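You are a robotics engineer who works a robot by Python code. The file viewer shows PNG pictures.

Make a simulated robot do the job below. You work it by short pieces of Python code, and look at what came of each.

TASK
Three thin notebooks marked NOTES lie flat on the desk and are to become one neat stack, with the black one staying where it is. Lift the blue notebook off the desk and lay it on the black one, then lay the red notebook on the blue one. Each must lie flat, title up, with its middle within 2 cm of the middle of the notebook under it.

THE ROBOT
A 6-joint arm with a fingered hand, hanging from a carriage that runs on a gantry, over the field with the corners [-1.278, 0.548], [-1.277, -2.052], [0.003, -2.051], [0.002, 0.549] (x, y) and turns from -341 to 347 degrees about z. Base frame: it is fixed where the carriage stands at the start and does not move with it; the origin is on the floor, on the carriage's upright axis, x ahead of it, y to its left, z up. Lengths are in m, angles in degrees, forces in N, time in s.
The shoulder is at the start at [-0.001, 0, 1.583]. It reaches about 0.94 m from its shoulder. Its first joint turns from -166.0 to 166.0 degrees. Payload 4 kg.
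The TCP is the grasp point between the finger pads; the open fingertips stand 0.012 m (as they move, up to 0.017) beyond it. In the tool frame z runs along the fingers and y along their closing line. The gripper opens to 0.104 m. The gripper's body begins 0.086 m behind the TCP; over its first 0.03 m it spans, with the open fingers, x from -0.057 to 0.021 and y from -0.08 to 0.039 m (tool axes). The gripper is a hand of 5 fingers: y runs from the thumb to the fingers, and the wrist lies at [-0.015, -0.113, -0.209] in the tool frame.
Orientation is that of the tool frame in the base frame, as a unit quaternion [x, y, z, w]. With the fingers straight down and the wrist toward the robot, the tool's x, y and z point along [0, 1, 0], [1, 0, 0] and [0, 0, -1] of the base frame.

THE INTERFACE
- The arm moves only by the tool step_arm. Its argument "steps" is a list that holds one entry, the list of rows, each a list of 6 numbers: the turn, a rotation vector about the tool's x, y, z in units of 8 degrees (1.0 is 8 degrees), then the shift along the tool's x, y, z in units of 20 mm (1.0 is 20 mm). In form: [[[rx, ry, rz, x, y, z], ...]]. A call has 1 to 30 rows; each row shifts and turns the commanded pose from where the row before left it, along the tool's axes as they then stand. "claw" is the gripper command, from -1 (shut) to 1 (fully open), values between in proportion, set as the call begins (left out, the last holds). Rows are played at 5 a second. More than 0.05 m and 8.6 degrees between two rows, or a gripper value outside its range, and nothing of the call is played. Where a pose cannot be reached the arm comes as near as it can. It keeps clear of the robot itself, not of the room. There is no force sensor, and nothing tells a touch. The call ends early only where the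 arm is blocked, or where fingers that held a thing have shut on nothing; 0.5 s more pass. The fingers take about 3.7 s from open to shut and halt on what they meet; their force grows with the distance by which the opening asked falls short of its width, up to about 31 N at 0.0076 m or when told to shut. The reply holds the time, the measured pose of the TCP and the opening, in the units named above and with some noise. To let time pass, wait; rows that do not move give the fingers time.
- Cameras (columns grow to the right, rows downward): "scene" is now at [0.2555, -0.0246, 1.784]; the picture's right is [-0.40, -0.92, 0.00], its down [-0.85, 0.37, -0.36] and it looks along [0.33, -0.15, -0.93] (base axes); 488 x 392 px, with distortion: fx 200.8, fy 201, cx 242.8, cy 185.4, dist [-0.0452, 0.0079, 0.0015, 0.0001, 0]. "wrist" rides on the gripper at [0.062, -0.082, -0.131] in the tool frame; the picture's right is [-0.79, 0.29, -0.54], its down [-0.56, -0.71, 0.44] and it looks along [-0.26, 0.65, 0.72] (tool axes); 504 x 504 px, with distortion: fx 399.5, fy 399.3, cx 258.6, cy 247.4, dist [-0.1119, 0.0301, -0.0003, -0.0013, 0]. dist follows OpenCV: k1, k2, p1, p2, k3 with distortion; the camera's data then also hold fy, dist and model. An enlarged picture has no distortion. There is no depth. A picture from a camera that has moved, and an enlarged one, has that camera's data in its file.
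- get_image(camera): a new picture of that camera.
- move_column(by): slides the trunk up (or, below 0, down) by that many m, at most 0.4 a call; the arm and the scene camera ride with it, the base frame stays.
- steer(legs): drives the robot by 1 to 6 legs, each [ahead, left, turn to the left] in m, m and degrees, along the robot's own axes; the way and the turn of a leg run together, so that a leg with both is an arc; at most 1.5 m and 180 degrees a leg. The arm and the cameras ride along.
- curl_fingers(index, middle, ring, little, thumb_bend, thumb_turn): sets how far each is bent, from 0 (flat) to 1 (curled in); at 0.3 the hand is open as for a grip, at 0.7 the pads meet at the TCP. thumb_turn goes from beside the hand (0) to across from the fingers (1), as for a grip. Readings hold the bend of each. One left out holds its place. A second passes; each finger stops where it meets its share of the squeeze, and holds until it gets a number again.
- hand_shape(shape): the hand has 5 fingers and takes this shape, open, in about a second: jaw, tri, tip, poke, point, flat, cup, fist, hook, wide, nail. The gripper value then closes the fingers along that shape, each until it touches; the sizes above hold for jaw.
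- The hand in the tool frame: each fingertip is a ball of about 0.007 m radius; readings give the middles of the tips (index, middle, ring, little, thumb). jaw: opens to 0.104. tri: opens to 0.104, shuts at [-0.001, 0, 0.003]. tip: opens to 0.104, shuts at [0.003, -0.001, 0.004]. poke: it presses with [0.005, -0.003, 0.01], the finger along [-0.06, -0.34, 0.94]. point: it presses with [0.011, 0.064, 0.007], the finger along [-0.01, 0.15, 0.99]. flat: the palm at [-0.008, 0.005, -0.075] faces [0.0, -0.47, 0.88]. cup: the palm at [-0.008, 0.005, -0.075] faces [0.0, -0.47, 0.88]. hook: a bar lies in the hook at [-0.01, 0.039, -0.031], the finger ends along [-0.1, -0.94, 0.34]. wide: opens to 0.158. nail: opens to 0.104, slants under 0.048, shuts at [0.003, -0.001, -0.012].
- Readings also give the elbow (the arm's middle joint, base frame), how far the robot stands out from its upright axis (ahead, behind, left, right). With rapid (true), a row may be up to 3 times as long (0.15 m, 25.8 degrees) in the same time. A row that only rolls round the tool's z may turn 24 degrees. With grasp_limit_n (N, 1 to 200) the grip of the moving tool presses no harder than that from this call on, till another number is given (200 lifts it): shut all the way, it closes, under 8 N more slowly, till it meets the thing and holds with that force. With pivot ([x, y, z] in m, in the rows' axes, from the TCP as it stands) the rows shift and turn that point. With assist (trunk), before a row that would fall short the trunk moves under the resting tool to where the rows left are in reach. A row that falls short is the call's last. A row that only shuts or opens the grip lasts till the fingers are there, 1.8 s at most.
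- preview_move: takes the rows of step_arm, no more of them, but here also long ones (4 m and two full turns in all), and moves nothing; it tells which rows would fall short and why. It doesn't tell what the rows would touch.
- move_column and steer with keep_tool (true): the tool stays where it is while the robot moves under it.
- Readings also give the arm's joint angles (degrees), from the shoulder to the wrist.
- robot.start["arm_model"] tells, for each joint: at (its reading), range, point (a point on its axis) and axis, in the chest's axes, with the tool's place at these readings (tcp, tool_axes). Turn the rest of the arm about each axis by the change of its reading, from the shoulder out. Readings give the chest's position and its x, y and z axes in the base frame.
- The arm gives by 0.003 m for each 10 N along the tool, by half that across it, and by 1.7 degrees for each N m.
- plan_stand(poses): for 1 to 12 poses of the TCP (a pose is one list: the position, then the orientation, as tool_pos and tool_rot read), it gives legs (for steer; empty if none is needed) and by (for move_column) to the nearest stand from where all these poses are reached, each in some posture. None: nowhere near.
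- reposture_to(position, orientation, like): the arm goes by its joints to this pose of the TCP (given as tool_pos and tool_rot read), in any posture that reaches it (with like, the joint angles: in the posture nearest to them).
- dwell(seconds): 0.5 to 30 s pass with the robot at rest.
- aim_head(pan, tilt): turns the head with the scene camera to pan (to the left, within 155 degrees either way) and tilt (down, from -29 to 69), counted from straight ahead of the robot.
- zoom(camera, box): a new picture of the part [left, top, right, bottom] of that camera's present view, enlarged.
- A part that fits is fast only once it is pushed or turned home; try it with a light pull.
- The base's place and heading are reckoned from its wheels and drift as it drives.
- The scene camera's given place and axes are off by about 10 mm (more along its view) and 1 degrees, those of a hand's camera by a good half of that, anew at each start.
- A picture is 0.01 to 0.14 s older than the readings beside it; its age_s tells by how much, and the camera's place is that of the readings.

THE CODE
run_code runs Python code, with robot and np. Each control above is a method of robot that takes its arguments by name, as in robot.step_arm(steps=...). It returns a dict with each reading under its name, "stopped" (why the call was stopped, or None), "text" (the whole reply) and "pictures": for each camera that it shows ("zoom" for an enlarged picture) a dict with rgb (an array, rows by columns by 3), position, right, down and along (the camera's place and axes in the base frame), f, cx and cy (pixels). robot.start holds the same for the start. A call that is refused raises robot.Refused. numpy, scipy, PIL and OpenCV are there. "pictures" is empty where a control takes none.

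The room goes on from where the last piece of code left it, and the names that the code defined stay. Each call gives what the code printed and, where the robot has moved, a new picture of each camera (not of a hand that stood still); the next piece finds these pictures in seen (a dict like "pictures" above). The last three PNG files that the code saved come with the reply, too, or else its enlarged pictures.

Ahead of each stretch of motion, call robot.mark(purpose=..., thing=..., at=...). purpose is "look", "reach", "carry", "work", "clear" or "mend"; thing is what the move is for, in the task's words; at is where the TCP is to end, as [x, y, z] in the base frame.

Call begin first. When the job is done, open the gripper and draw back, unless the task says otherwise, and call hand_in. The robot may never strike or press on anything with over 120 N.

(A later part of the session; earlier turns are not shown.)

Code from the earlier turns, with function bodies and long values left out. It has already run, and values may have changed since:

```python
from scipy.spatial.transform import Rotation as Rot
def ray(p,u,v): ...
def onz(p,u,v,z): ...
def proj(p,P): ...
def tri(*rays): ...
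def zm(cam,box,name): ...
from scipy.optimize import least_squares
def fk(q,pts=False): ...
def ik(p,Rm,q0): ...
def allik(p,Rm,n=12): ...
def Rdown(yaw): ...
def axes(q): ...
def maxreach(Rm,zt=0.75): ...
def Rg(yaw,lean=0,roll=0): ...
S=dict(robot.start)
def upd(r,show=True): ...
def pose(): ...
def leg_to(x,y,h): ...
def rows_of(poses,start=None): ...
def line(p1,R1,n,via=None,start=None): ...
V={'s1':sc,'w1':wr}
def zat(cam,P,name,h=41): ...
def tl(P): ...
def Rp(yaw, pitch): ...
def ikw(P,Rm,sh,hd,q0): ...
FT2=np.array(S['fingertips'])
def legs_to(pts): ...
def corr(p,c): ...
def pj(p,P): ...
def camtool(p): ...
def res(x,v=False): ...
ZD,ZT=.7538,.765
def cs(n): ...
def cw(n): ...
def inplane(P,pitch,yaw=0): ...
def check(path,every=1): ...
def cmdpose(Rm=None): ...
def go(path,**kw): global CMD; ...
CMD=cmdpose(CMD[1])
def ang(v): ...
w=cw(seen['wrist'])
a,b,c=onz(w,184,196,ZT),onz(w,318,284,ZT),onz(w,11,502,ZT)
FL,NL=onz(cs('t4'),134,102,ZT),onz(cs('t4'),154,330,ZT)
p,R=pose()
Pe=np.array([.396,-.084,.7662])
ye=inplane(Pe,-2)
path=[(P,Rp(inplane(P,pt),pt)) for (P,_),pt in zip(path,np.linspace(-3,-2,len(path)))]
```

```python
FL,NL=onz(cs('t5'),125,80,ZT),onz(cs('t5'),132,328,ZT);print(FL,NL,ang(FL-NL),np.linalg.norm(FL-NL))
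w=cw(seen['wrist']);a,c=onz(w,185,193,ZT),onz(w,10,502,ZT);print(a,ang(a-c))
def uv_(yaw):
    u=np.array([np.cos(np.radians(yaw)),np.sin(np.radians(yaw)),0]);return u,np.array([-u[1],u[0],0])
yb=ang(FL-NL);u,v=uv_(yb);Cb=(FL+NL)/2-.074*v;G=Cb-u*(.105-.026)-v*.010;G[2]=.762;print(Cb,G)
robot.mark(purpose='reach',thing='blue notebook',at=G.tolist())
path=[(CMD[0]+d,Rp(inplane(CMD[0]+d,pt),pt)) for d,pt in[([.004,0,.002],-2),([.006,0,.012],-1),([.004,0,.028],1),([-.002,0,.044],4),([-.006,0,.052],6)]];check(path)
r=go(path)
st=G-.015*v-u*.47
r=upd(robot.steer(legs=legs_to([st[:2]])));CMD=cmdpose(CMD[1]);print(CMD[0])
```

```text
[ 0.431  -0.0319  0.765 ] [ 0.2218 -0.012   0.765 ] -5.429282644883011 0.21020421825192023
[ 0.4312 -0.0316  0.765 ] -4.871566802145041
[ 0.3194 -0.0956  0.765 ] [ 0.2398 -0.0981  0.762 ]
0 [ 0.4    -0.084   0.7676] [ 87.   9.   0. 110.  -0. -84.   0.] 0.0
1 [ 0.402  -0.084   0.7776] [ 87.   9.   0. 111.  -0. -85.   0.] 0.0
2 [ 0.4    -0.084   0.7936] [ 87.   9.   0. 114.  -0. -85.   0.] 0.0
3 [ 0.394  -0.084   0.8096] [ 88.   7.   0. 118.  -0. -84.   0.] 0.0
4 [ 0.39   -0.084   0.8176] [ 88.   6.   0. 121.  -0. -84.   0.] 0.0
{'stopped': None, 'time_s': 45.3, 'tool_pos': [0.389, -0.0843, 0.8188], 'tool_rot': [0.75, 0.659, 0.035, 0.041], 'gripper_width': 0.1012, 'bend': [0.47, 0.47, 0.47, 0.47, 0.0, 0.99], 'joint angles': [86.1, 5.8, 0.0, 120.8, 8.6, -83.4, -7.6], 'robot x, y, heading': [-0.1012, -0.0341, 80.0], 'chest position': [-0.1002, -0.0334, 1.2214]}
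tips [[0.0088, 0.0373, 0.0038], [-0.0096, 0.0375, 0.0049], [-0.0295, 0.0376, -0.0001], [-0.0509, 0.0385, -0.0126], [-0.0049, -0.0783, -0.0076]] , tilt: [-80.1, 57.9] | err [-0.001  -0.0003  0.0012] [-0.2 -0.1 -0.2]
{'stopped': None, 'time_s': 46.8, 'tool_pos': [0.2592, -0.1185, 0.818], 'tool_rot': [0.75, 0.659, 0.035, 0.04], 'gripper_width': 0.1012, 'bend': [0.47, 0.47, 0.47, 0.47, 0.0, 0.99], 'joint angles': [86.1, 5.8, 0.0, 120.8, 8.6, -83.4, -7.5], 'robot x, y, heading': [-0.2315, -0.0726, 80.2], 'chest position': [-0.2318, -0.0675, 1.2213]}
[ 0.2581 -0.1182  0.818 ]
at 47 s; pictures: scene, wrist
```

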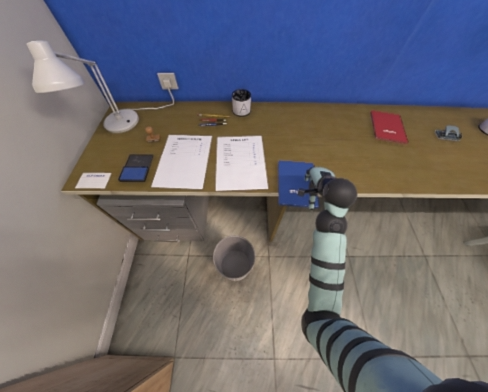

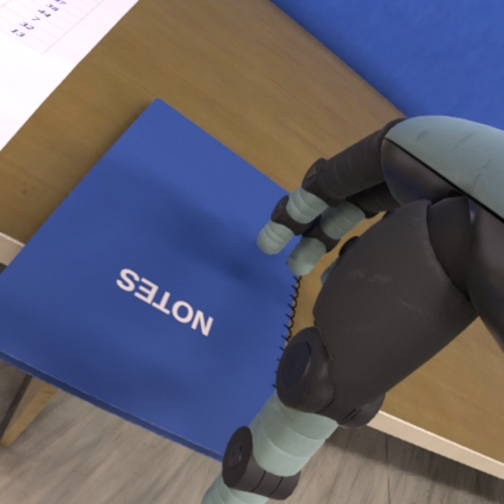

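```python
w=cw(seen['wrist']);a,b,c,d=[onz(w,*q,ZT) for q in[(157,97),(0,275),(0,351),(222,457)]];print(a,ang(a-b),c,d,ang(c-d)-90,(G-c)@u,(G-d)@u,(G-a)@v)
def bez(Ps,t):
    Ps=[np.array(p,float) for p in Ps]
    while len(Ps)>1:Ps=[(1-t)*a+t*b for a,b in zip(Ps,Ps[1:])]
    return Ps[0]
def sweep(G,u,p0,n=20):
    o=[]
    for t in np.linspace(0,1,n+1)[1:]:
        t=.5*t+.5*(3*t*t-2*t**3)
        a=bez([np.r_[CMD[0],p0],np.r_[G-.085*u+[0,0,.06],50],np.r_[G-.10*u,96],np.r_[G-.035*u,96],np.r_[G,96]],t)
        o.append((a[:3],Rp(inplane(a[:3],a[3]),a[3])))
    return o
path=sweep(G,u,6,22);check(path,3)
def clear(path,Cb,u,v,FT):
    m=[]
    for P,Rm in path:
        T=P+np.array(FT)@Rm.T-(Cb-[0,0,.0055]);L=np.abs(np.stack([T@u,T@v,T[:,2]],1))-[.105,.076,.0055]
        m.append(np.linalg.norm(np.maximum(L,0),axis=1).min()-.008)
    return np.array(m)
cl=clear(path,Cb,u,v,FT2);print(cl);rw=np.array(rows_of(path,CMD));mx=np.linalg.norm(rw[:,:3],axis=1).max()*8;print(mx)
t=robot.preview_move(steps=[rw.tolist()])['text'];print(t)
if cl.min()>.012 and mx<8.55 and t.startswith('every') and abs((G-c)@u-.026)<.004:
    r=go(path,claw=-0.24);zat('scene',[.28,-.1,.765],'t6',50)
```

```text
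[ 0.4295 -0.0317  0.765 ] -4.654298291008923 [ 0.2191 -0.033   0.765 ] [ 0.2097 -0.1397  0.765 ] -5.010295785640437 0.026834659119923047 0.026051529304194705 -0.08404172581385423
0 [ 0.2479 -0.1154  0.8182] [ 88.   1.   0. 124.   0. -78.  -0.] 0.0
3 [ 0.2122 -0.1058  0.8144] [ 87. -16.   0. 129.   0. -46.  -0.] 0.0
6 [ 0.1831 -0.0977  0.8023] [ 86. -28.   0. 119.   0.  -2.   0.] 0.0
9 [ 0.1726 -0.0935  0.7857] [ 86. -26.   0.  99.   0.  37.   0.] 0.0
12 [ 0.1822 -0.093   0.7718] [ 86. -16.   0.  79.   0.  62.   0.] 0.0
15 [ 0.2037 -0.0947  0.7643] [86. -8.  0. 65.  0. 74.  0.] 0.0
18 [ 0.2256 -0.0968  0.7622] [86. -3.  0. 58. -1. 78. -1.] 0.0
21 [ 0.2398 -0.0981  0.762 ] [86. -1.  0. 55. -2. 78. -2.] 0.0
[0.0352 0.033  0.0328 0.0347 0.0377 0.0408 0.0434 0.0448 0.0442 0.0416
 0.0378 0.0333 0.0285 0.024  0.0207 0.0194 0.0201 0.0207 0.021  0.0211
 0.0212 0.0212]
7.732690170789418
would fall short: row 19 (row 19: the arm can't take that pose from this posture; short by 0.006 m and 0.0 degrees; another posture of the arm reaches the last pose; with assist the robot looks for a place from which the rows are in reach)
fingertips at the last pose, as now bent (base frame): [[0.241, -0.09, 0.799], [0.24, -0.108, 0.799], [0.234, -0.127, 0.799], [0.22, -0.148, 0.799], [0.24, -0.104, 0.685]]
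at 47 s; pictures: scene, wrist
```

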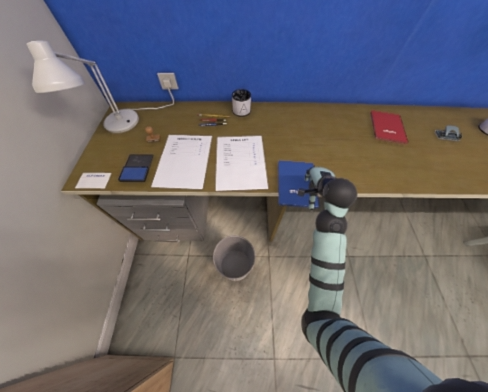

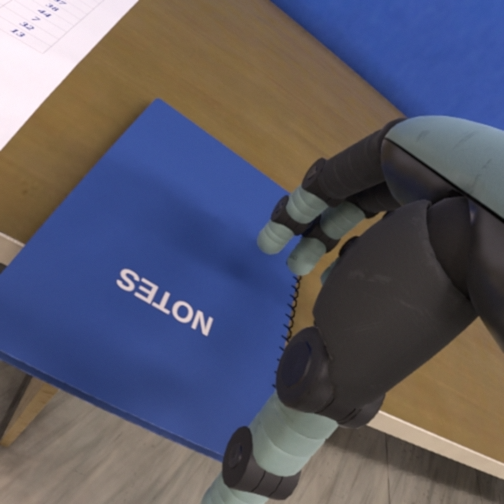

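```python
def sweep(G,u,p0,p1,n=20):
    o=[]
    for t in np.linspace(0,1,n+1)[1:]:
        t=.5*t+.5*(3*t*t-2*t**3)
        a=bez([np.r_[CMD[0],p0],np.r_[G-.085*u+[0,0,.06],50],np.r_[G-.10*u,p1],np.r_[G-.035*u,p1],np.r_[G,p1]],t)
        o.append((a[:3],Rp(inplane(a[:3],a[3]),a[3])))
    return o
for p1 in(94,92,90,88):
    path=sweep(G,u,6,p1,21);check(path,30);print(p1,robot.preview_move(steps=[rows_of(path,CMD)])['text'])
```

```text
0 [ 0.2473 -0.1152  0.8182] [ 88.   1.   0. 124.   0. -77.  -0.] 0.0
20 [ 0.2398 -0.0981  0.762 ] [86. -2.  0. 59.  0. 74.  0.] 0.0
94 every row is in reach
fingertips at the last pose, as now bent (base frame): [[0.243, -0.089, 0.799], [0.241, -0.108, 0.799], [0.235, -0.127, 0.799], [0.221, -0.148, 0.799], [0.238, -0.103, 0.685]]
0 [ 0.2473 -0.1152  0.8182] [ 88.   1.   0. 124.   0. -77.  -0.] 0.0
20 [ 0.2398 -0.0981  0.762 ] [86. -4.  0. 62.  0. 71.  0.] 0.0
92 every row is in reach
fingertips at the last pose, as now bent (base frame): [[0.244, -0.089, 0.799], [0.242, -0.108, 0.799], [0.236, -0.127, 0.799], [0.222, -0.148, 0.799], [0.235, -0.103, 0.685]]
0 [ 0.2473 -0.1152  0.8182] [ 88.   1.   0. 124.   0. -78.  -0.] 0.0
20 [ 0.2398 -0.0981  0.762 ] [86. -5.  0. 65.  0. 67.  0.] 0.0
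90 every row is in reach
fingertips at the last pose, as now bent (base frame): [[0.245, -0.09, 0.799], [0.243, -0.109, 0.799], [0.238, -0.127, 0.799], [0.224, -0.148, 0.8], [0.232, -0.103, 0.685]]
0 [ 0.2473 -0.1152  0.8182] [ 88.   1.   0. 124.   0. -78.  -0.] 0.0
20 [ 0.2398 -0.0981  0.762 ] [86. -7.  0. 68.  0. 64.  0.] 0.0
88 every row is in reach
fingertips at the last pose, as now bent (base frame): [[0.246, -0.09, 0.798], [0.244, -0.109, 0.798], [0.239, -0.127, 0.799], [0.225, -0.148, 0.8], [0.229, -0.102, 0.685]]
at 47 s; pictures: scene, wrist
```

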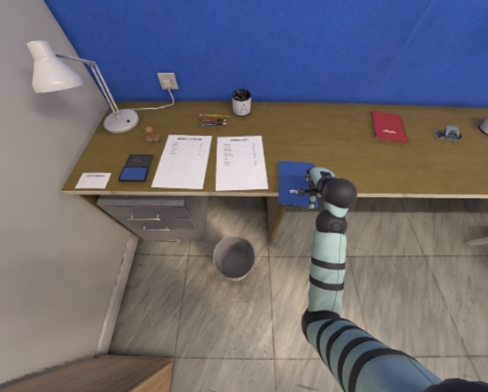

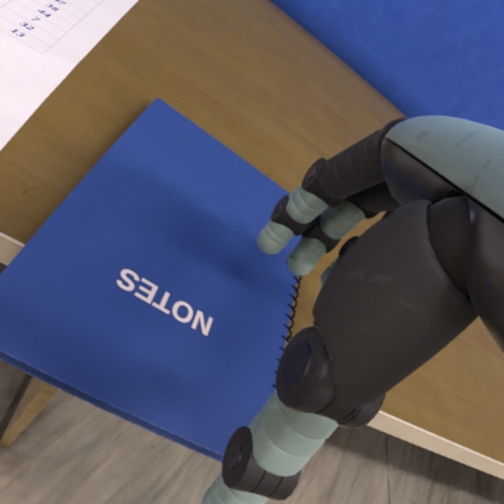

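```python
G=G+.002*u
path=sweep(G,u,6,92,21);print(clear(path,Cb,u,v,FT2).min())
r=go(path,claw=-0.24);zat('scene',[.28,-.1,.765],'t6',50)
```

```text
0.019959647550443393
{'stopped': None, 'time_s': 51.3, 'tool_pos': [0.2434, -0.0991, 0.7627], 'tool_rot': [0.513, 0.466, 0.485, 0.533], 'gripper_width': 0.0596, 'bend': [0.47, 0.47, 0.47, 0.47, 0.48, 1.0], 'joint angles': [87.2, -3.3, 0.0, 61.3, -4.2, 71.3, -2.8], 'robot x, y, heading': [-0.232, -0.0728, 80.2], 'chest position': [-0.2319, -0.0676, 1.2213]}
tips [[0.0088, 0.0373, 0.0038], [-0.0096, 0.0375, 0.0049], [-0.0295, 0.0376, -0.0001], [-0.0509, 0.0385, -0.0126], [-0.0006, -0.0379, 0.0031]] , tilt: [-80.1, 57.9] | err [ 0.0016 -0.0008  0.0007] [-0.2  0.1  0.1]
at 51 s; pictures: scene, wrist, t6.png
```

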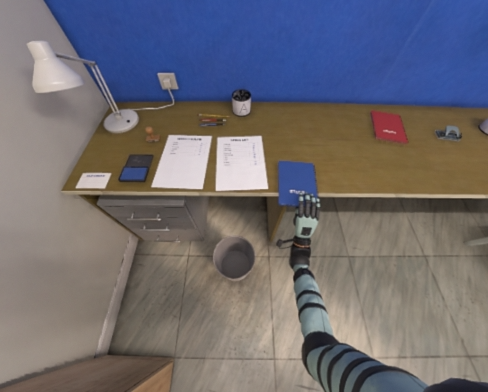

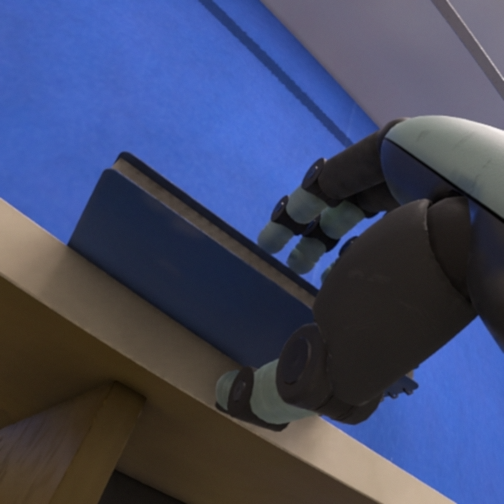

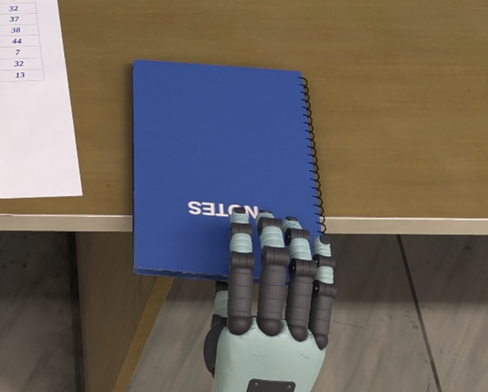

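```python
def corners(n,c,z=ZT):
    P=np.array([onz(cs(n),*q,z) for q in c]);yaw=ang(P[0]+P[1]-P[2]-P[3])
    print(n,P[:,:2].ravel(),'sides',np.linalg.norm(P-np.roll(P,-1,0),axis=1),'mid',P.mean(0),'yaw',round(yaw,1));return P
Pb=corners('t6',[(134,59),(303,71),(321,282),(135,268)])
w=cw(seen['wrist'])
def onx(p,u_,v_,x):
    o,d=ray(p,u_,v_);return o+d*(x-o[0])/d[0]
print(onx(w,123,149,Pb[3,0]),onx(w,107,167,Pb[3,0]),onx(w,68,244,.275),onx(w,0,198,.275),onx(w,0,276,.275))
r=go([CMD],claw=-1)
if S['gripper_width']>.013:r=go([CMD],claw=-1)
zat('scene',[.28,-.1,.765],'t7',50)
```

```text
t6 [ 0.4303 -0.0313  0.4182 -0.1806  0.2102 -0.157   0.221  -0.0138] sides [0.1498 0.2093 0.1436 0.2101] mid [ 0.3199 -0.0957  0.765 ] yaw -5.6
[ 0.221  -0.0145  0.7629] [ 0.221  -0.0147  0.7524] [ 0.275  -0.0188  0.7527] [0.275  0.0123 0.7517] [ 0.275  -0.0075  0.7258]
{'stopped': None, 'time_s': 54.2, 'tool_pos': [0.242, -0.0991, 0.7618], 'tool_rot': [0.512, 0.468, 0.483, 0.535], 'gripper_width': 0.0024, 'bend': [0.7, 0.71, 0.7, 0.71, 0.63, 1.0], 'joint angles': [87.2, -3.4, 0.0, 61.5, -4.6, 71.0, -3.6], 'robot x, y, heading': [-0.232, -0.0728, 80.2], 'chest position': [-0.2322, -0.0678, 1.2213]}
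tips [[0.0053, 0.005, 0.004], [-0.0096, 0.0056, 0.0027], [-0.0268, 0.0047, 0.0012], [-0.0439, 0.006, -0.0121], [-0.0001, -0.0162, 0.0027]] , tilt: [-80.1, 57.9] | err [ 0.0002 -0.0008 -0.0002] [-0.2  0.  -0.4]
at 54 s; pictures: scene, wrist, t7.png
```

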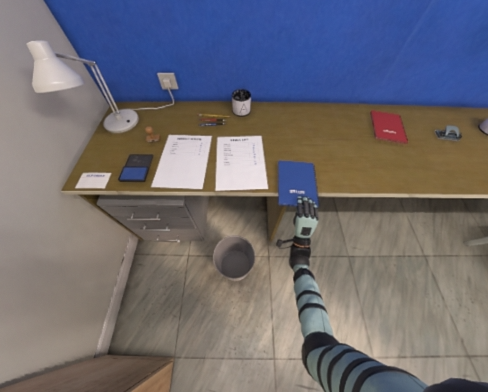

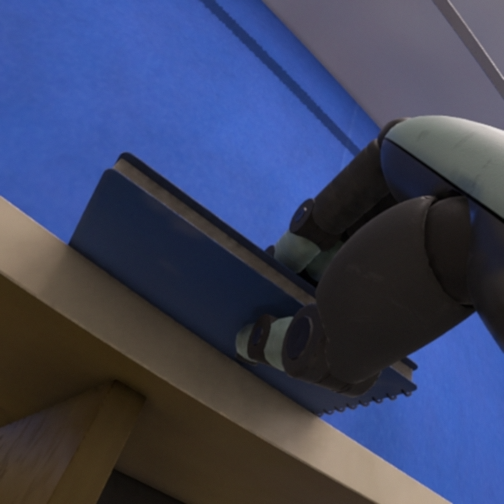

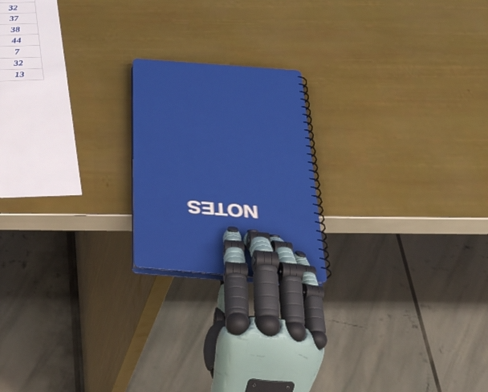

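```python
robot.mark(purpose='carry',thing='blue notebook',at=[0.25,-1.26,0.772])
V['wg']=seen['wrist']
path=line(CMD[0]+[0,0,.055],CMD[1]@Rot.from_euler('x',-2,degrees=True).as_matrix(),7);check(path,10)
r=go(path)
zat('scene',[.30,-.1,.81],'t8',50)
```

```text
0 [ 0.242  -0.099   0.7673] [87. -4.  0. 63. -3. 70. -3.] 0.0
6 [ 0.2418 -0.0983  0.817 ] [86. -8.  0. 76.  0. 63.  0.] 0.0
{'stopped': None, 'time_s': 56.9, 'tool_pos': [0.2424, -0.0984, 0.8164], 'tool_rot': [0.505, 0.459, 0.493, 0.54], 'gripper_width': 0.0018, 'bend': [0.68, 0.7, 0.71, 0.71, 0.63, 1.0], 'joint angles': [86.3, -7.6, 0.0, 76.1, -1.3, 62.4, -0.6], 'robot x, y, heading': [-0.232, -0.0728, 80.2], 'chest position': [-0.2323, -0.067, 1.2221]}
tips [[0.0059, 0.0063, 0.0055], [-0.0095, 0.0058, 0.0052], [-0.0265, 0.0035, 0.0003], [-0.0444, 0.005, -0.0123], [0.0006, -0.0152, 0.002]] , tilt: [-80.1, 57.9] | err [ 0.0006 -0.0001 -0.0006] [0.  0.2 0.1]
at 57 s; pictures: scene, wrist, t8.png
```

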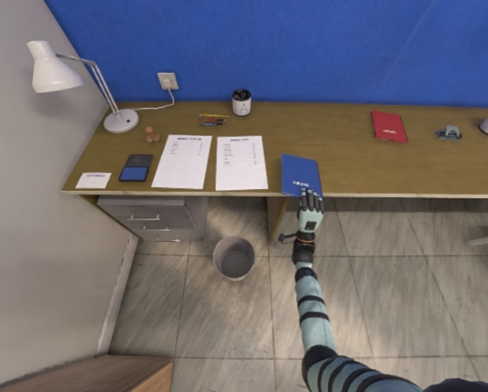

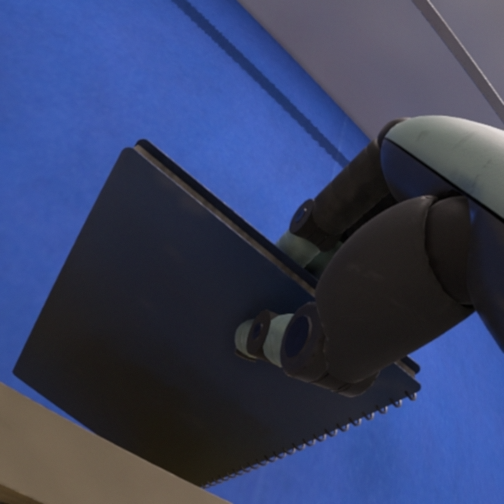

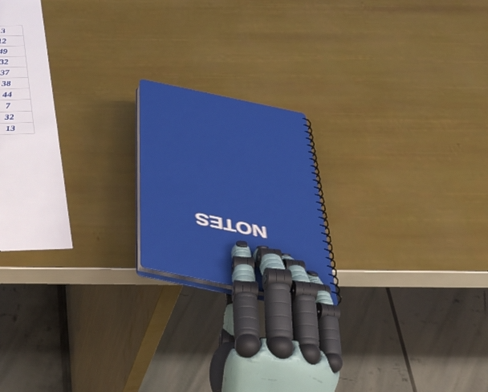

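```python
L_,W_,T_=.210,.149,.0105
def kp(k): return np.array([L_/2*(1 if k[0]=='F' else -1),W_/2*(1 if k[1]=='L' else -1),T_/2*(1 if k[2]=='t' else -1)])
def fitbook(obs,c0,yaw):
    def f(x):
        Rb=Rot.from_euler('ZYX',x[3:],degrees=True).as_matrix();o=[]
        for cam,k,a,b in obs:
            P=x[:3]+Rb@kp(k);o.extend((pj(cam,P)-[a,b])/np.hypot(1.2,cam['f']*.001/((P-cam['position'])@cam['along'])))
        return np.array(o)
    s=least_squares(f,np.r_[c0,yaw,0,0],x_scale=[.001]*3+[1]*3);x=s.x;Rb=Rot.from_euler('ZYX',x[3:],degrees=True).as_matrix()
    print('mid',x[:3],'yaw,droop,roll',x[3:].round(1),'res',s.fun.round(1));print({k:(x[:3]+Rb@kp(k)).round(4).tolist() for k in('FLb','FRb','NLb','NRb')})
    return x[:3],Rb
w=cw(seen['wrist']);s=cs('t8');V['w8']=seen['wrist']
cB,RB=fitbook([(s,'FLt',141,79),(s,'FRt',305,114),(s,'NLt',139,268),(w,'NLt',142,137),(w,'NLb',125,145),(w,'FLb',12,372),(w,'NRb',422,390),(w,'NRt',420,368)],[.32,-.095,.8],-5)
p,R=pose();print((p+np.array(S['fingertips'])@R.T-cB)@RB)
```

```text
mid [ 0.3206 -0.0992  0.8035] yaw,droop,roll [-6.8  8.1  8.3] res [-0.6  0.3  0.1  0.6  0.7  0.3 -0.4  0.1  0.1  0.3  0.7 -0.3 -0.6 -0.7
 -0.1  0.3]
{'FLb': [0.4335, -0.0377, 0.7943], 'FRb': [0.413, -0.1837, 0.7729], 'NLb': [0.2271, -0.013, 0.8238], 'NRb': [0.2065, -0.159, 0.8024]}
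[[-0.0749 -0.0012  0.0094]
 [-0.0747 -0.0165  0.0111]
 [-0.0786 -0.0339  0.0104]
 [-0.0907 -0.0521  0.0119]
 [-0.0737 -0.0096 -0.0113]]
at 57 s; pictures: none, as the robot has not moved
```

```python
Rl=Rp(-5.5,98)@Rot.from_euler('z',-7,degrees=True).as_matrix()
print(Rot.from_matrix(Rl@R.T@RB).as_euler('ZYX',degrees=True))
path=line(CMD[0]+[0,.013,.04],Rl,6);check(path,2);t=robot.preview_move(steps=[rows_of(path,CMD)])['text'];print(t)
assert t.startswith('every') and abs(Rot.from_matrix(Rl@R.T@RB).as_euler('ZYX',degrees=True)[2])<3
HB=(R.T@(cB-p),R.T@RB)
r=go(path)
def stand_for(Cn,yawn):
    p,R=pose();c=p+R@HB[0];y0=Rot.from_matrix(R@HB[1]).as_euler('ZYX',degrees=True)[0];dh=yawn-y0
    b=np.r_[S['chest position'][:2],0];nb=np.r_[Cn[:2],0]-Rot.from_euler('z',dh,degrees=True).apply(np.r_[c[:2],0]-b)
    return nb[0],nb[1],S['robot x, y, heading'][2]+dh
Ck=np.array([.385,-1.347,ZT]);yk=-37.1;uk,vk=uv_(yk)
tg=stand_for(Ck-.08*uk,yk);print(tg,leg_to(*tg))
if S['fingertips'][4][1]<-.012:
    r=upd(robot.steer(legs=[leg_to(*tg)]));print(r['fingertips'],r['text'][-50:])
zat('scene',[.35,-1.32,.79],'t9',50)
```

```text
[-8.4566  3.7537  1.3584]
0 [ 0.2423 -0.0968  0.8213] [87. -8.  0. 76. -3. 63. -2.] 0.0
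2 [ 0.2421 -0.0919  0.8367] [88. -8.  0. 79. -8. 62. -8.] 0.0
4 [ 0.2419 -0.0869  0.8521] [ 90.  -8.   0.  81. -14.  61. -14.] 0.0
5 [ 0.2418 -0.0853  0.857 ] [ 90.  -8.   0.  82. -15.  61. -16.] 0.0
every row is in reach
fingertips at the last pose, as now bent (base frame): [[0.247, -0.079, 0.864], [0.244, -0.095, 0.865], [0.239, -0.11, 0.864], [0.225, -0.127, 0.866], [0.246, -0.087, 0.843]]
{'stopped': None, 'time_s': 58.6, 'tool_pos': [0.2416, -0.0863, 0.8559], 'tool_rot': [0.457, 0.47, 0.474, 0.588], 'gripper_width': 0.0018, 'bend': [0.68, 0.7, 0.71, 0.71, 0.63, 1.0], 'joint angles': [90.4, -8.0, 0.0, 81.7, -16.0, 60.7, -15.9], 'robot x, y, heading': [-0.232, -0.0728, 80.2], 'chest position': [-0.2323, -0.067, 1.2221]}
tips [[0.0059, 0.0063, 0.0055], [-0.0095, 0.0058, 0.0052], [-0.0256, 0.0037, 0.001], [-0.0441, 0.0063, -0.0126], [0.0006, -0.0152, 0.002]] , tilt: [-80.1, 57.9] | err [-0.0002 -0.001  -0.0011] [-0.1  0.2  0.1]
(np.float64(-0.15220850119963575), np.float64(-1.0125355853848124), np.float64(51.365628989165266)) [-0.8330693059187582, -0.46311766225151163, -28.834371010834737]
{'stopped': None, 'time_s': 63.8, 'tool_pos': [0.2613, -1.2444, 0.8557], 'tool_rot': [0.561, 0.339, 0.31, 0.689], 'gripper_width': 0.0018, 'bend': [0.68, 0.7, 0.71, 0.71, 0.63, 1.0], 'joint angles': [90.3, -8.1, 0.0, 81.7, -15.9, 60.7, -15.9], 'robot x, y, heading': [-0.1449, -0.9995, 51.0], 'chest position': [-0.1427, -0.9972, 1.2209]}
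[[0.0059, 0.0063, 0.0055], [-0.0095, 0.0058, 0.0052], [-0.0257, 0.0051, 0.001], [-0.0433, 0.0056, -0.0135], [0.0001, -0.0153, 0.0013]]  [0.0002, 0.0, 1.0]]
head pan, tilt: [-80.1, 57.9]
at 64 s; pictures: scene, wrist, t9.png
```

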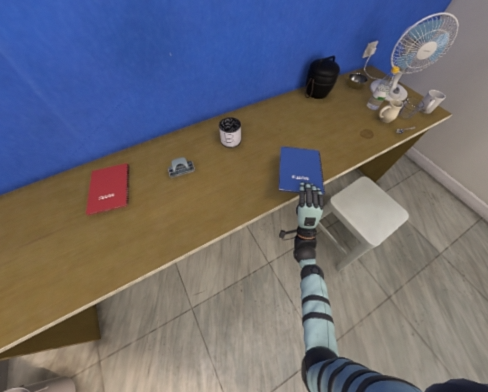

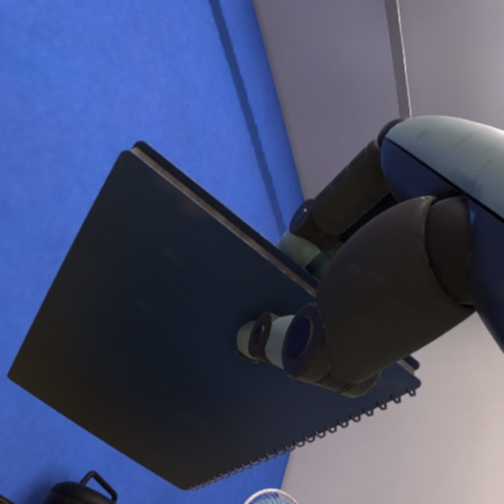

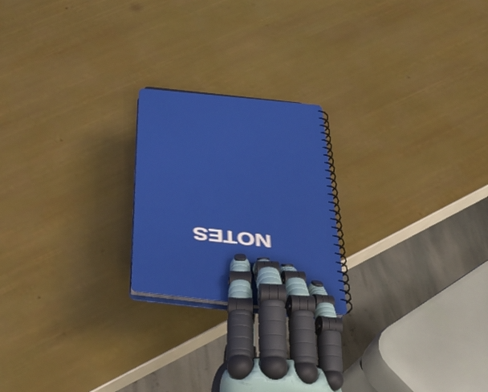

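```python
w=cw(seen['wrist']);s=cs('t9');V['s9']=seen['scene']
cB,RB=fitbook([(s,'FLt',139,88),(s,'FRt',323,105),(s,'NLt',131,288),(w,'NLt',141,139),(w,'NLb',123,148),(w,'FLb',6,376),(w,'FRb',185,491),(w,'NRb',423,385),(w,'NRt',420,363)],[.32,-1.29,.85],-37)
print('black FL',onz(s,145,86,ZT),onz(s,300,101,ZT),'edge',onz(s,100,386,ZD),onz(s,220,324,ZD),onz(s,487,184,ZD))
p,R=pose();HB=(R.T@(cB-p),R.T@RB)
zat('scene',[.67,-.613,.765],'red9',45)
r=upd(robot.move_column(by=-0.05))
zat('scene',[.35,-1.32,.78],'t10',52)
```

```text
mid [ 0.3296 -1.2867  0.8494] yaw,droop,roll [-37.    4.4  -0.5] res [ 0.6 -0.1 -0.6  0.7  0.4  1.2 -0.5  0.1  0.6  0.2  0.9  0.3 -0.5 -0.2
 -0.9 -0.9 -0.4  0.3]
{'FLb': [0.4576, -1.2898, 0.8354], 'FRb': [0.3681, -1.4089, 0.8368], 'NLb': [0.2903, -1.1639, 0.8515], 'NRb': [0.2008, -1.2831, 0.8529]}
black FL [ 0.5143 -1.3507  0.765 ] [ 0.4286 -1.468   0.765 ] edge [ 0.2756 -1.1444  0.7538] [ 0.2752 -1.2617  0.7538] [ 0.2758 -1.5614  0.7538]
{'stopped': None, 'time_s': 65.0, 'tool_pos': [0.2618, -1.2458, 0.8081], 'tool_rot': [0.561, 0.339, 0.31, 0.689], 'gripper_width': 0.0014, 'bend': [0.68, 0.7, 0.71, 0.71, 0.63, 1.0], 'joint angles': [90.3, -8.2, 0.0, 82.0, -15.7, 60.5, -15.7], 'robot x, y, heading': [-0.1449, -0.9998, 50.9], 'chest position': [-0.143, -0.9979, 1.17]}
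at 65 s; pictures: scene, wrist, red9.png, t10.png
```

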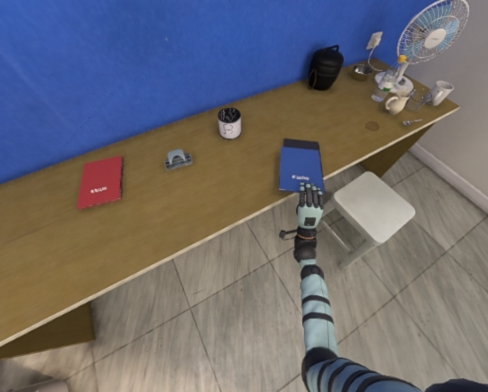

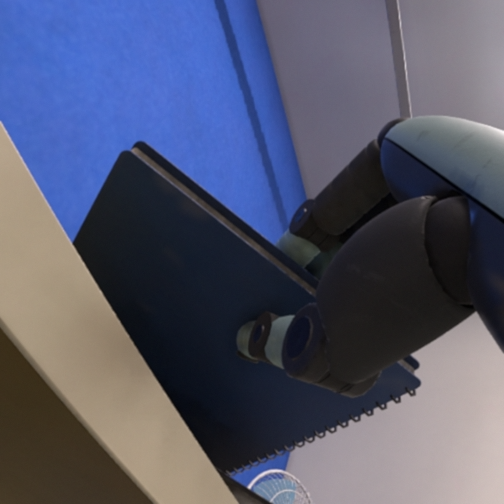

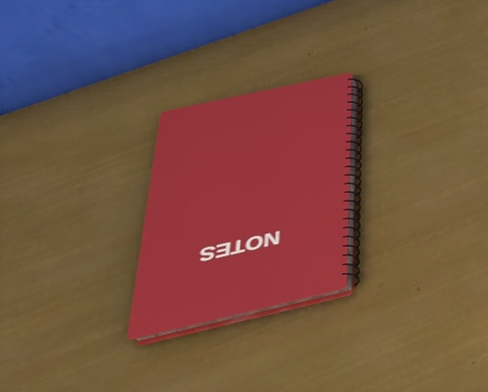

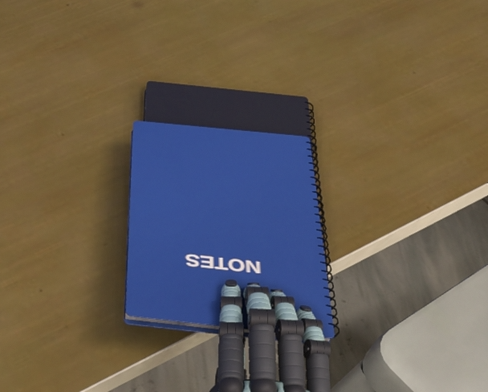

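```python
w=cw(seen['wrist']);s=cs('t10')
cB,RB=fitbook([(s,'FLt',133,120),(s,'FRt',311,137),(s,'NLt',124,314),(w,'NLt',141,139),(w,'NLb',123,148),(w,'NRb',423,385),(w,'NRt',420,363)],[.32,-1.29,.8],-37)
a,b=onz(s,147,80,ZT),onz(s,308,97,ZT);print(a,b,np.linalg.norm(a-b),ang(a-b)-90)
yk=-36.7;uk,vk=uv_(yk);Ck=(a+b)/2-.105*uk;print('black',Ck)
p,R=pose();HB=(R.T@(cB-p),R.T@RB)
print('desk edge by wrist',onx(w,0,120,.275),onx(w,212,458,.275))
Pr=corners('red9',[(162,111),(354,72),(352,288),(127,337)])
Ct=np.r_[(Ck-.078*uk)[:2],.7705];Rt=Rot.from_euler('ZYX',[yk,1.5,0],degrees=True).as_matrix()
Rtool=Rt@HB[1].T;Ptool=Ct-Rtool@HB[0];print(Ptool,Ptool+np.array(S['fingertips'])@Rtool.T)
CMD=cmdpose();print(CMD[0])
for dr in(1.5,3,4.4):
    Rt=Rot.from_euler('ZYX',[yk,dr,0],degrees=True).as_matrix()
    path=line(Ptool,Rt@HB[1].T,9,via=Ptool+[0,0,.022]);check(path,4);print(robot.preview_move(steps=[rows_of(path,CMD)])['text'])
```

```text
mid [ 0.329  -1.2868  0.7997] yaw,droop,roll [-36.9   4.4  -0.5] res [ 0.9 -0.2 -0.5  0.2  1.3  0.7 -0.8 -0.3  0.2 -0.2 -0.7 -0.7 -0.1  0.4]
{'FLb': [0.4571, -1.2899, 0.7858], 'FRb': [0.3676, -1.4091, 0.7871], 'NLb': [0.2897, -1.1641, 0.8018], 'NRb': [0.2003, -1.2832, 0.803]}
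[ 0.5153 -1.3506  0.765 ] [ 0.4257 -1.4692  0.765 ] 0.14864822547693657 -37.04734443006743
black [ 0.3863 -1.3472  0.765 ]
desk edge by wrist [ 0.275  -1.14    0.7523] [ 0.275  -1.2735  0.7537]
red9 [ 0.7889 -0.5656  0.7555 -0.711   0.5502 -0.6673  0.5871 -0.5191] sides [0.1492 0.2099 0.1528 0.207 ] mid [ 0.6704 -0.6158  0.765 ] yaw -12.5
[ 0.2561 -1.2597  0.775 ] [[ 0.2634 -1.2567  0.7815]
 [ 0.2542 -1.2691  0.7827]
 [ 0.2415 -1.28    0.783 ]
 [ 0.2191 -1.2876  0.7838]
 [ 0.2586 -1.2634  0.7603]]
[ 0.2614 -1.2453  0.8066]
0 [ 0.261  -1.2477  0.8064] [ 91.  -8.   0.  82. -16.  61. -16.] 0.0
4 [ 0.2571 -1.2571  0.7919] [ 95.  -5.   0.  75. -27.  66. -23.] 0.0
8 [ 0.2561 -1.2597  0.775 ] [ 99.  -1.   0.  64. -44.  71. -37.] 0.0
every row is in reach
fingertips at the last pose, as now bent (base frame): [[0.263, -1.256, 0.782], [0.253, -1.269, 0.782], [0.242, -1.28, 0.782], [0.219, -1.288, 0.784], [0.26, -1.264, 0.76]]
0 [ 0.261  -1.2477  0.8064] [ 91.  -8.   0.  82. -16.  61. -16.] 0.0
4 [ 0.2571 -1.2571  0.7919] [ 95.  -6.   0.  76. -25.  64. -21.] 0.0
8 [ 0.2561 -1.2597  0.775 ] [ 98.  -3.   0.  68. -35.  68. -29.] 0.0
every row is in reach
fingertips at the last pose, as now bent (base frame): [[0.264, -1.256, 0.781], [0.254, -1.269, 0.782], [0.242, -1.28, 0.782], [0.22, -1.288, 0.784], [0.259, -1.264, 0.76]]
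0 [ 0.261  -1.2477  0.8064] [ 91.  -8.   0.  82. -16.  60. -16.] 0.0
4 [ 0.2571 -1.2571  0.7919] [ 95.  -6.   0.  77. -24.  63. -20.] 0.0
8 [ 0.2561 -1.2597  0.775 ] [ 97.  -4.   0.  71. -30.  66. -25.] 0.0
every row is in reach
fingertips at the last pose, as now bent (base frame): [[0.264, -1.257, 0.781], [0.254, -1.269, 0.782], [0.242, -1.281, 0.782], [0.22, -1.288, 0.785], [0.259, -1.263, 0.76]]
at 65 s; pictures: scene, wrist
```

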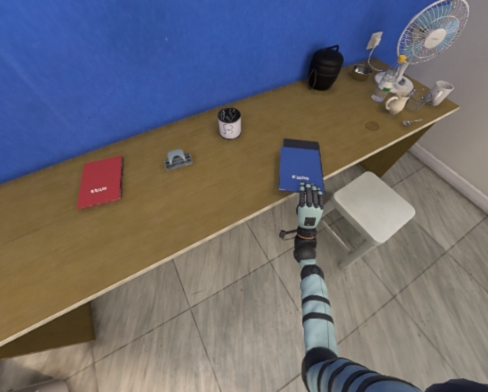

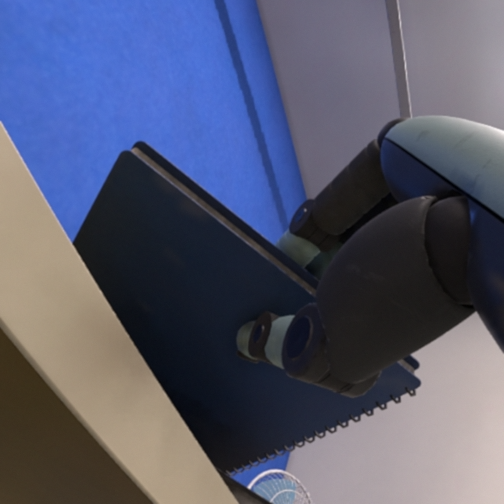

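```python
Rt=Rot.from_euler('ZYX',[yk,2.5,0],degrees=True).as_matrix();Rtool=Rt@HB[1].T;Pt=np.r_[Ptool[:2]-.001*uk[:2],.7738]
robot.mark(purpose='carry',thing='blue notebook',at=Pt.tolist())
path=line(Pt+[0,0,.013],Rtool,5,via=Pt+[0,0,.028])+[(Pt+[0,0,d],Rtool) for d in(.009,.0055,.0025,0)]
r=go(path)
zat('scene',[.35,-1.32,.77],'t11',52)
if not r['stopped'] and np.linalg.norm(pose()[0]-Pt)<.004:
    robot.mark(purpose='clear',thing='blue notebook',at=Pt.tolist())
    r=go([CMD],claw=-0.3)
zat('scene',[.35,-1.32,.77],'t12',52)
```

```text
{'stopped': None, 'time_s': 67.1, 'tool_pos': [0.2553, -1.2598, 0.7744], 'tool_rot': [0.549, 0.332, 0.32, 0.697], 'gripper_width': 0.0013, 'bend': [0.69, 0.7, 0.71, 0.71, 0.63, 1.0], 'joint angles': [99.3, -1.5, 0.0, 65.8, -41.4, 69.4, -34.0], 'robot x, y, heading': [-0.1449, -0.9998, 50.9], 'chest position': [-0.143, -0.998, 1.17]}
tips [[0.0063, 0.0058, 0.0045], [-0.0095, 0.0058, 0.0052], [-0.0258, 0.0041, -0.0001], [-0.044, 0.0066, -0.0126], [-0.0002, -0.016, 0.0024]] , tilt: [-80.1, 57.9] | err [ 0.     -0.0007  0.0006] [-0.2  0.3  0.1]
{'stopped': None, 'time_s': 69.4, 'tool_pos': [0.2554, -1.2597, 0.7743], 'tool_rot': [0.549, 0.331, 0.32, 0.698], 'gripper_width': 0.0549, 'bend': [0.49, 0.49, 0.49, 0.49, 0.49, 1.0], 'joint angles': [99.3, -1.5, 0.0, 65.8, -41.5, 69.5, -34.1], 'robot x, y, heading': [-0.1449, -0.9998, 50.9], 'chest position': [-0.1428, -0.998, 1.17]}
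tips [[0.0092, 0.0335, 0.0039], [-0.0107, 0.0354, 0.0037], [-0.0286, 0.0355, -0.0002], [-0.0507, 0.035, -0.0117], [-0.0003, -0.0361, 0.0025]] , tilt: [-80.1, 57.9] | err [ 0.0001 -0.0006  0.0005] [-0.3  0.2  0.1]
at 69 s; pictures: scene, wrist, t11.png, t12.png
```

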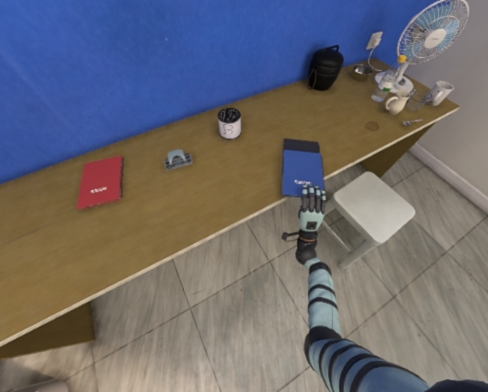

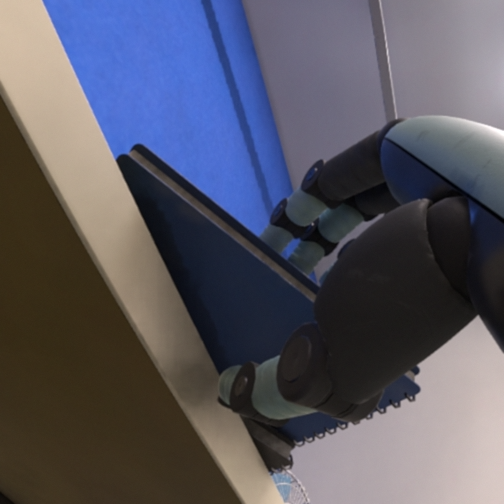

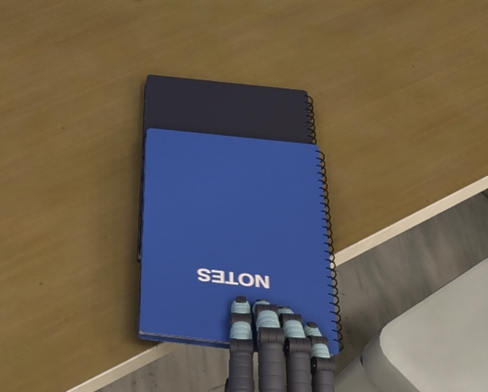

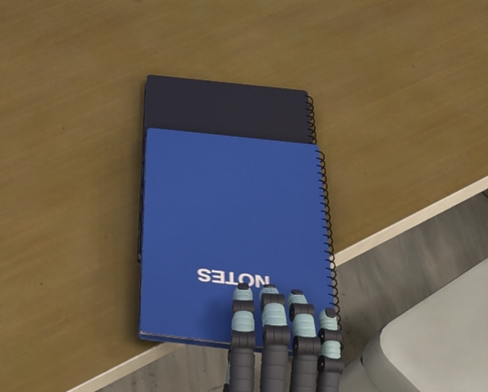

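```python
Z2=.7755
Pb=corners('t12',[(146,127),(319,145),(338,355),(139,332)],Z2);s=cs('t12')
a,b=onz(s,147,74,ZT),onz(s,308,91,ZT);print('black',a,b,(a+b)/2-.105*uk)
yb=ang(Pb[0]-Pb[3]);ub,vb=uv_(yb);Cb=(Pb[0]+Pb[1])/2-.105*ub;print(yb,Cb,(Cb-Ck)@uk,(Cb-Ck)@vk)
yk=-36.9;uk,vk=uv_(yk);Ck=(a+b)/2-.105*uk
MID=np.array([-.0005,.0372,.0039])
Rpush=Rp(yk,84)
def pushpose(Cn,z,gap=0): return np.r_[(Cn-(.105+.007+gap)*uk)[:2],z]-Rpush@MID
A=pushpose(Cb,.7700,.012);E=pushpose(Ck-.025*uk+.4*((Cb-Ck)@vk)*vk,.7700)
def topush(A,n=9):
    o=[];w_=Rot.from_matrix(CMD[1].T@Rpush).as_rotvec()
    for t in np.linspace(0,1,n+1)[1:]:
        o.append((bez([CMD[0],CMD[0]-.065*uk,A-.03*uk,A],t),CMD[1]@Rot.from_rotvec(w_*min(1,t*1.15)).as_matrix()))
    return o
path=topush(A);print(clear(path,Cb,ub,vb,FT2))
path+=[(A+(E-A)*t,Rpush) for t in np.linspace(0,1,10)[1:]];check(path,3)
print(np.array([P+Rm@FT2[4] for P,Rm in path])[:,[0,2]].T)
print(robot.preview_move(steps=[rows_of(path,CMD)])['text'])
```

```text
t12 [ 0.4537 -1.3038  0.3637 -1.425   0.1951 -1.2991  0.2839 -1.1785] sides [0.1509 0.2104 0.1498 0.2111] mid [ 0.3241 -1.3016  0.7755] yaw -36.6
black [ 0.5149 -1.3501  0.765 ] [ 0.4252 -1.469   0.765 ] [ 0.3859 -1.3468  0.765 ]
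-36.438775561411184 [ 0.3242 -1.3021  0.7755] -0.07670164258264783 -0.0009271106293362766
[0.0208 0.0243 0.0261 0.0283 0.0292 0.0283 0.0252 0.0193 0.011 ]
0 [ 0.2396 -1.247   0.7724] [ 96.  -8.   0.  74. -28.  67. -23.] 0.0
3 [ 0.2109 -1.2219  0.757 ] [ 87. -17.   0.  84.  -4.  62.  -6.] 0.0
6 [ 0.2081 -1.2154  0.7385] [ 75. -19.   0.  86.  19.  55.   8.] 0.0
9 [ 0.2248 -1.2267  0.7334] [ 75. -16.   0.  84.  18.  53.   8.] 0.0
12 [ 0.2419 -1.2391  0.7334] [ 77. -14.   0.  82.  15.  52.   6.] 0.0
15 [ 0.2589 -1.2514  0.7334] [ 79. -11.   0.  80.  13.  52.   5.] 0.0
17 [ 0.2703 -1.2597  0.7334] [79. -9.  0. 78. 12. 52.  5.] 0.0
[[0.2442 0.2308 0.2205 0.2132 0.2087 0.207  0.208  0.2116 0.2184 0.2241
  0.2298 0.2354 0.2411 0.2468 0.2525 0.2582 0.2638 0.2695]
 [0.7357 0.7317 0.726  0.7194 0.7126 0.7061 0.7007 0.697  0.6956 0.6956
  0.6956 0.6956 0.6956 0.6956 0.6956 0.6956 0.6956 0.6956]]
every row is in reach
fingertips at the last pose, as now bent (base frame): [[0.282, -1.257, 0.766], [0.271, -1.272, 0.767], [0.256, -1.285, 0.768], [0.234, -1.295, 0.769], [0.27, -1.259, 0.697]]
at 69 s; pictures: scene, wrist
```

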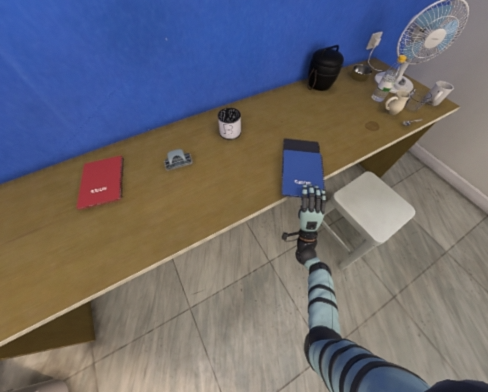

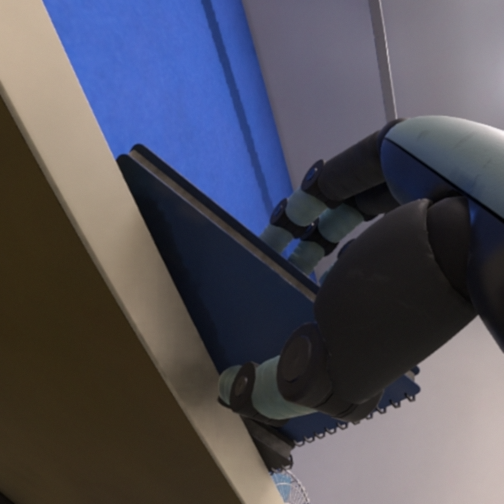

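```python
robot.mark(purpose='work',thing='blue notebook',at=pushpose(Ck,.77).tolist())
r=go(path,claw=-0.24)
zat('scene',[.36,-1.33,.77],'t13',48)
```

```text
{'stopped': None, 'time_s': 73.3, 'tool_pos': [0.2715, -1.2593, 0.7325], 'tool_rot': [0.663, 0.334, 0.299, 0.599], 'gripper_width': 0.0587, 'bend': [0.47, 0.47, 0.47, 0.47, 0.48, 1.0], 'joint angles': [79.3, -8.6, 0.0, 77.3, 11.6, 52.1, 4.7], 'robot x, y, heading': [-0.1449, -0.9998, 50.9], 'chest position': [-0.1426, -0.9981, 1.17]}
tips [[0.0092, 0.0373, 0.0037], [-0.0101, 0.0368, 0.0039], [-0.0287, 0.0372, 0.0005], [-0.0513, 0.0383, -0.012], [0.0004, -0.0382, 0.0027]] , tilt: [-80.1, 57.9] | err [ 0.0012  0.0004 -0.0009] [-0.1  0.2 -0.2]
at 73 s; pictures: scene, wrist, t13.png
```

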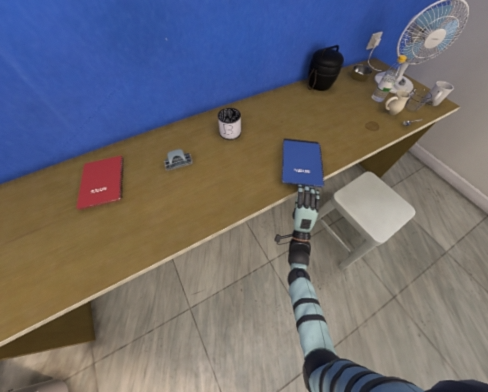

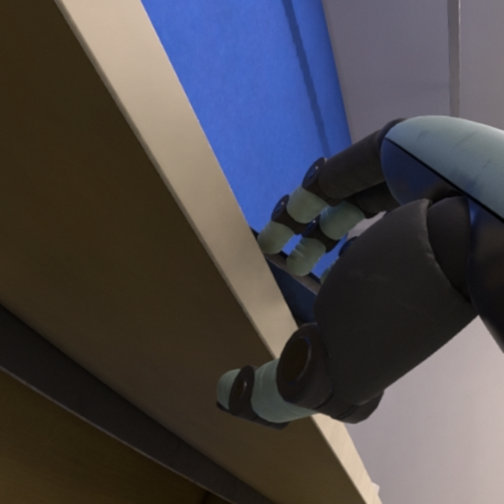

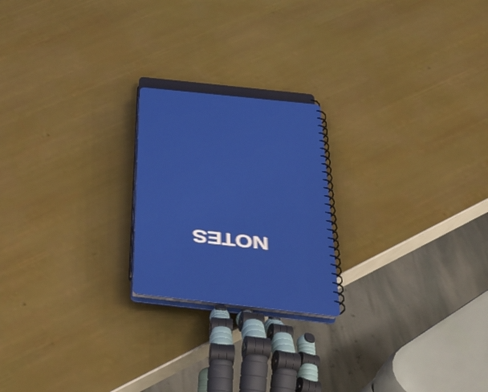

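```python
w=cw(seen['wrist']);beam=onz(w,0,305,.726),onz(w,295,503,.726);print('beam',beam)
Pb=corners('t13',[(139,86),(320,105),(338,315),(131,292)],Z2);s=cs('t13')
a,b=onz(s,141,76,ZT),onz(s,314,95,ZT);print('black',(a+b)/2-.105*uk)
Cb=Pb.mean(0);d=Ck-Cb;d[2]=0;print(d@uk,d@vk)
assert min(beam[0][0],beam[1][0])>.33 and .015<d@uk<.03
E2=CMD[0]+uk*(d@uk)+vk*np.clip(d@vk,-.001,.001)+[0,0,.001]
r=go(line(E2,Rpush,5))
robot.mark(purpose='clear',thing='blue notebook',at=(E2-.07*uk+[0,0,.03]).tolist())
zat('scene',[.37,-1.33,.77],'t14',45)
```

```text
beam (array([ 0.5334, -1.3055,  0.726 ]), array([ 0.4401, -1.9447,  0.726 ]))
t13 [ 0.498  -1.3357  0.4076 -1.4558  0.2406 -1.3305  0.3291 -1.2102] sides [0.1504 0.2088 0.1494 0.2104] mid [ 0.3688 -1.333   0.7755] yaw -36.8
black [ 0.386  -1.3472  0.765 ]
0.021931899761462537 -0.00038104496423901446
{'stopped': None, 'time_s': 74.8, 'tool_pos': [0.2872, -1.2722, 0.7341], 'tool_rot': [0.664, 0.333, 0.299, 0.599], 'gripper_width': 0.0596, 'bend': [0.47, 0.47, 0.47, 0.47, 0.47, 1.0], 'joint angles': [80.6, -5.4, 0.0, 74.4, 9.6, 51.9, 3.8], 'robot x, y, heading': [-0.1449, -0.9998, 50.9], 'chest position': [-0.143, -0.9979, 1.17]}
tips [[0.0092, 0.0373, 0.0037], [-0.0101, 0.0368, 0.0039], [-0.0287, 0.0372, 0.0005], [-0.0513, 0.0383, -0.012], [0.0004, -0.0382, 0.0027]] , tilt: [-80.1, 57.9] | err [-0.0004  0.001  -0.0003] [-0.1  0.1 -0.1]
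at 75 s; pictures: scene, wrist, t14.png
```

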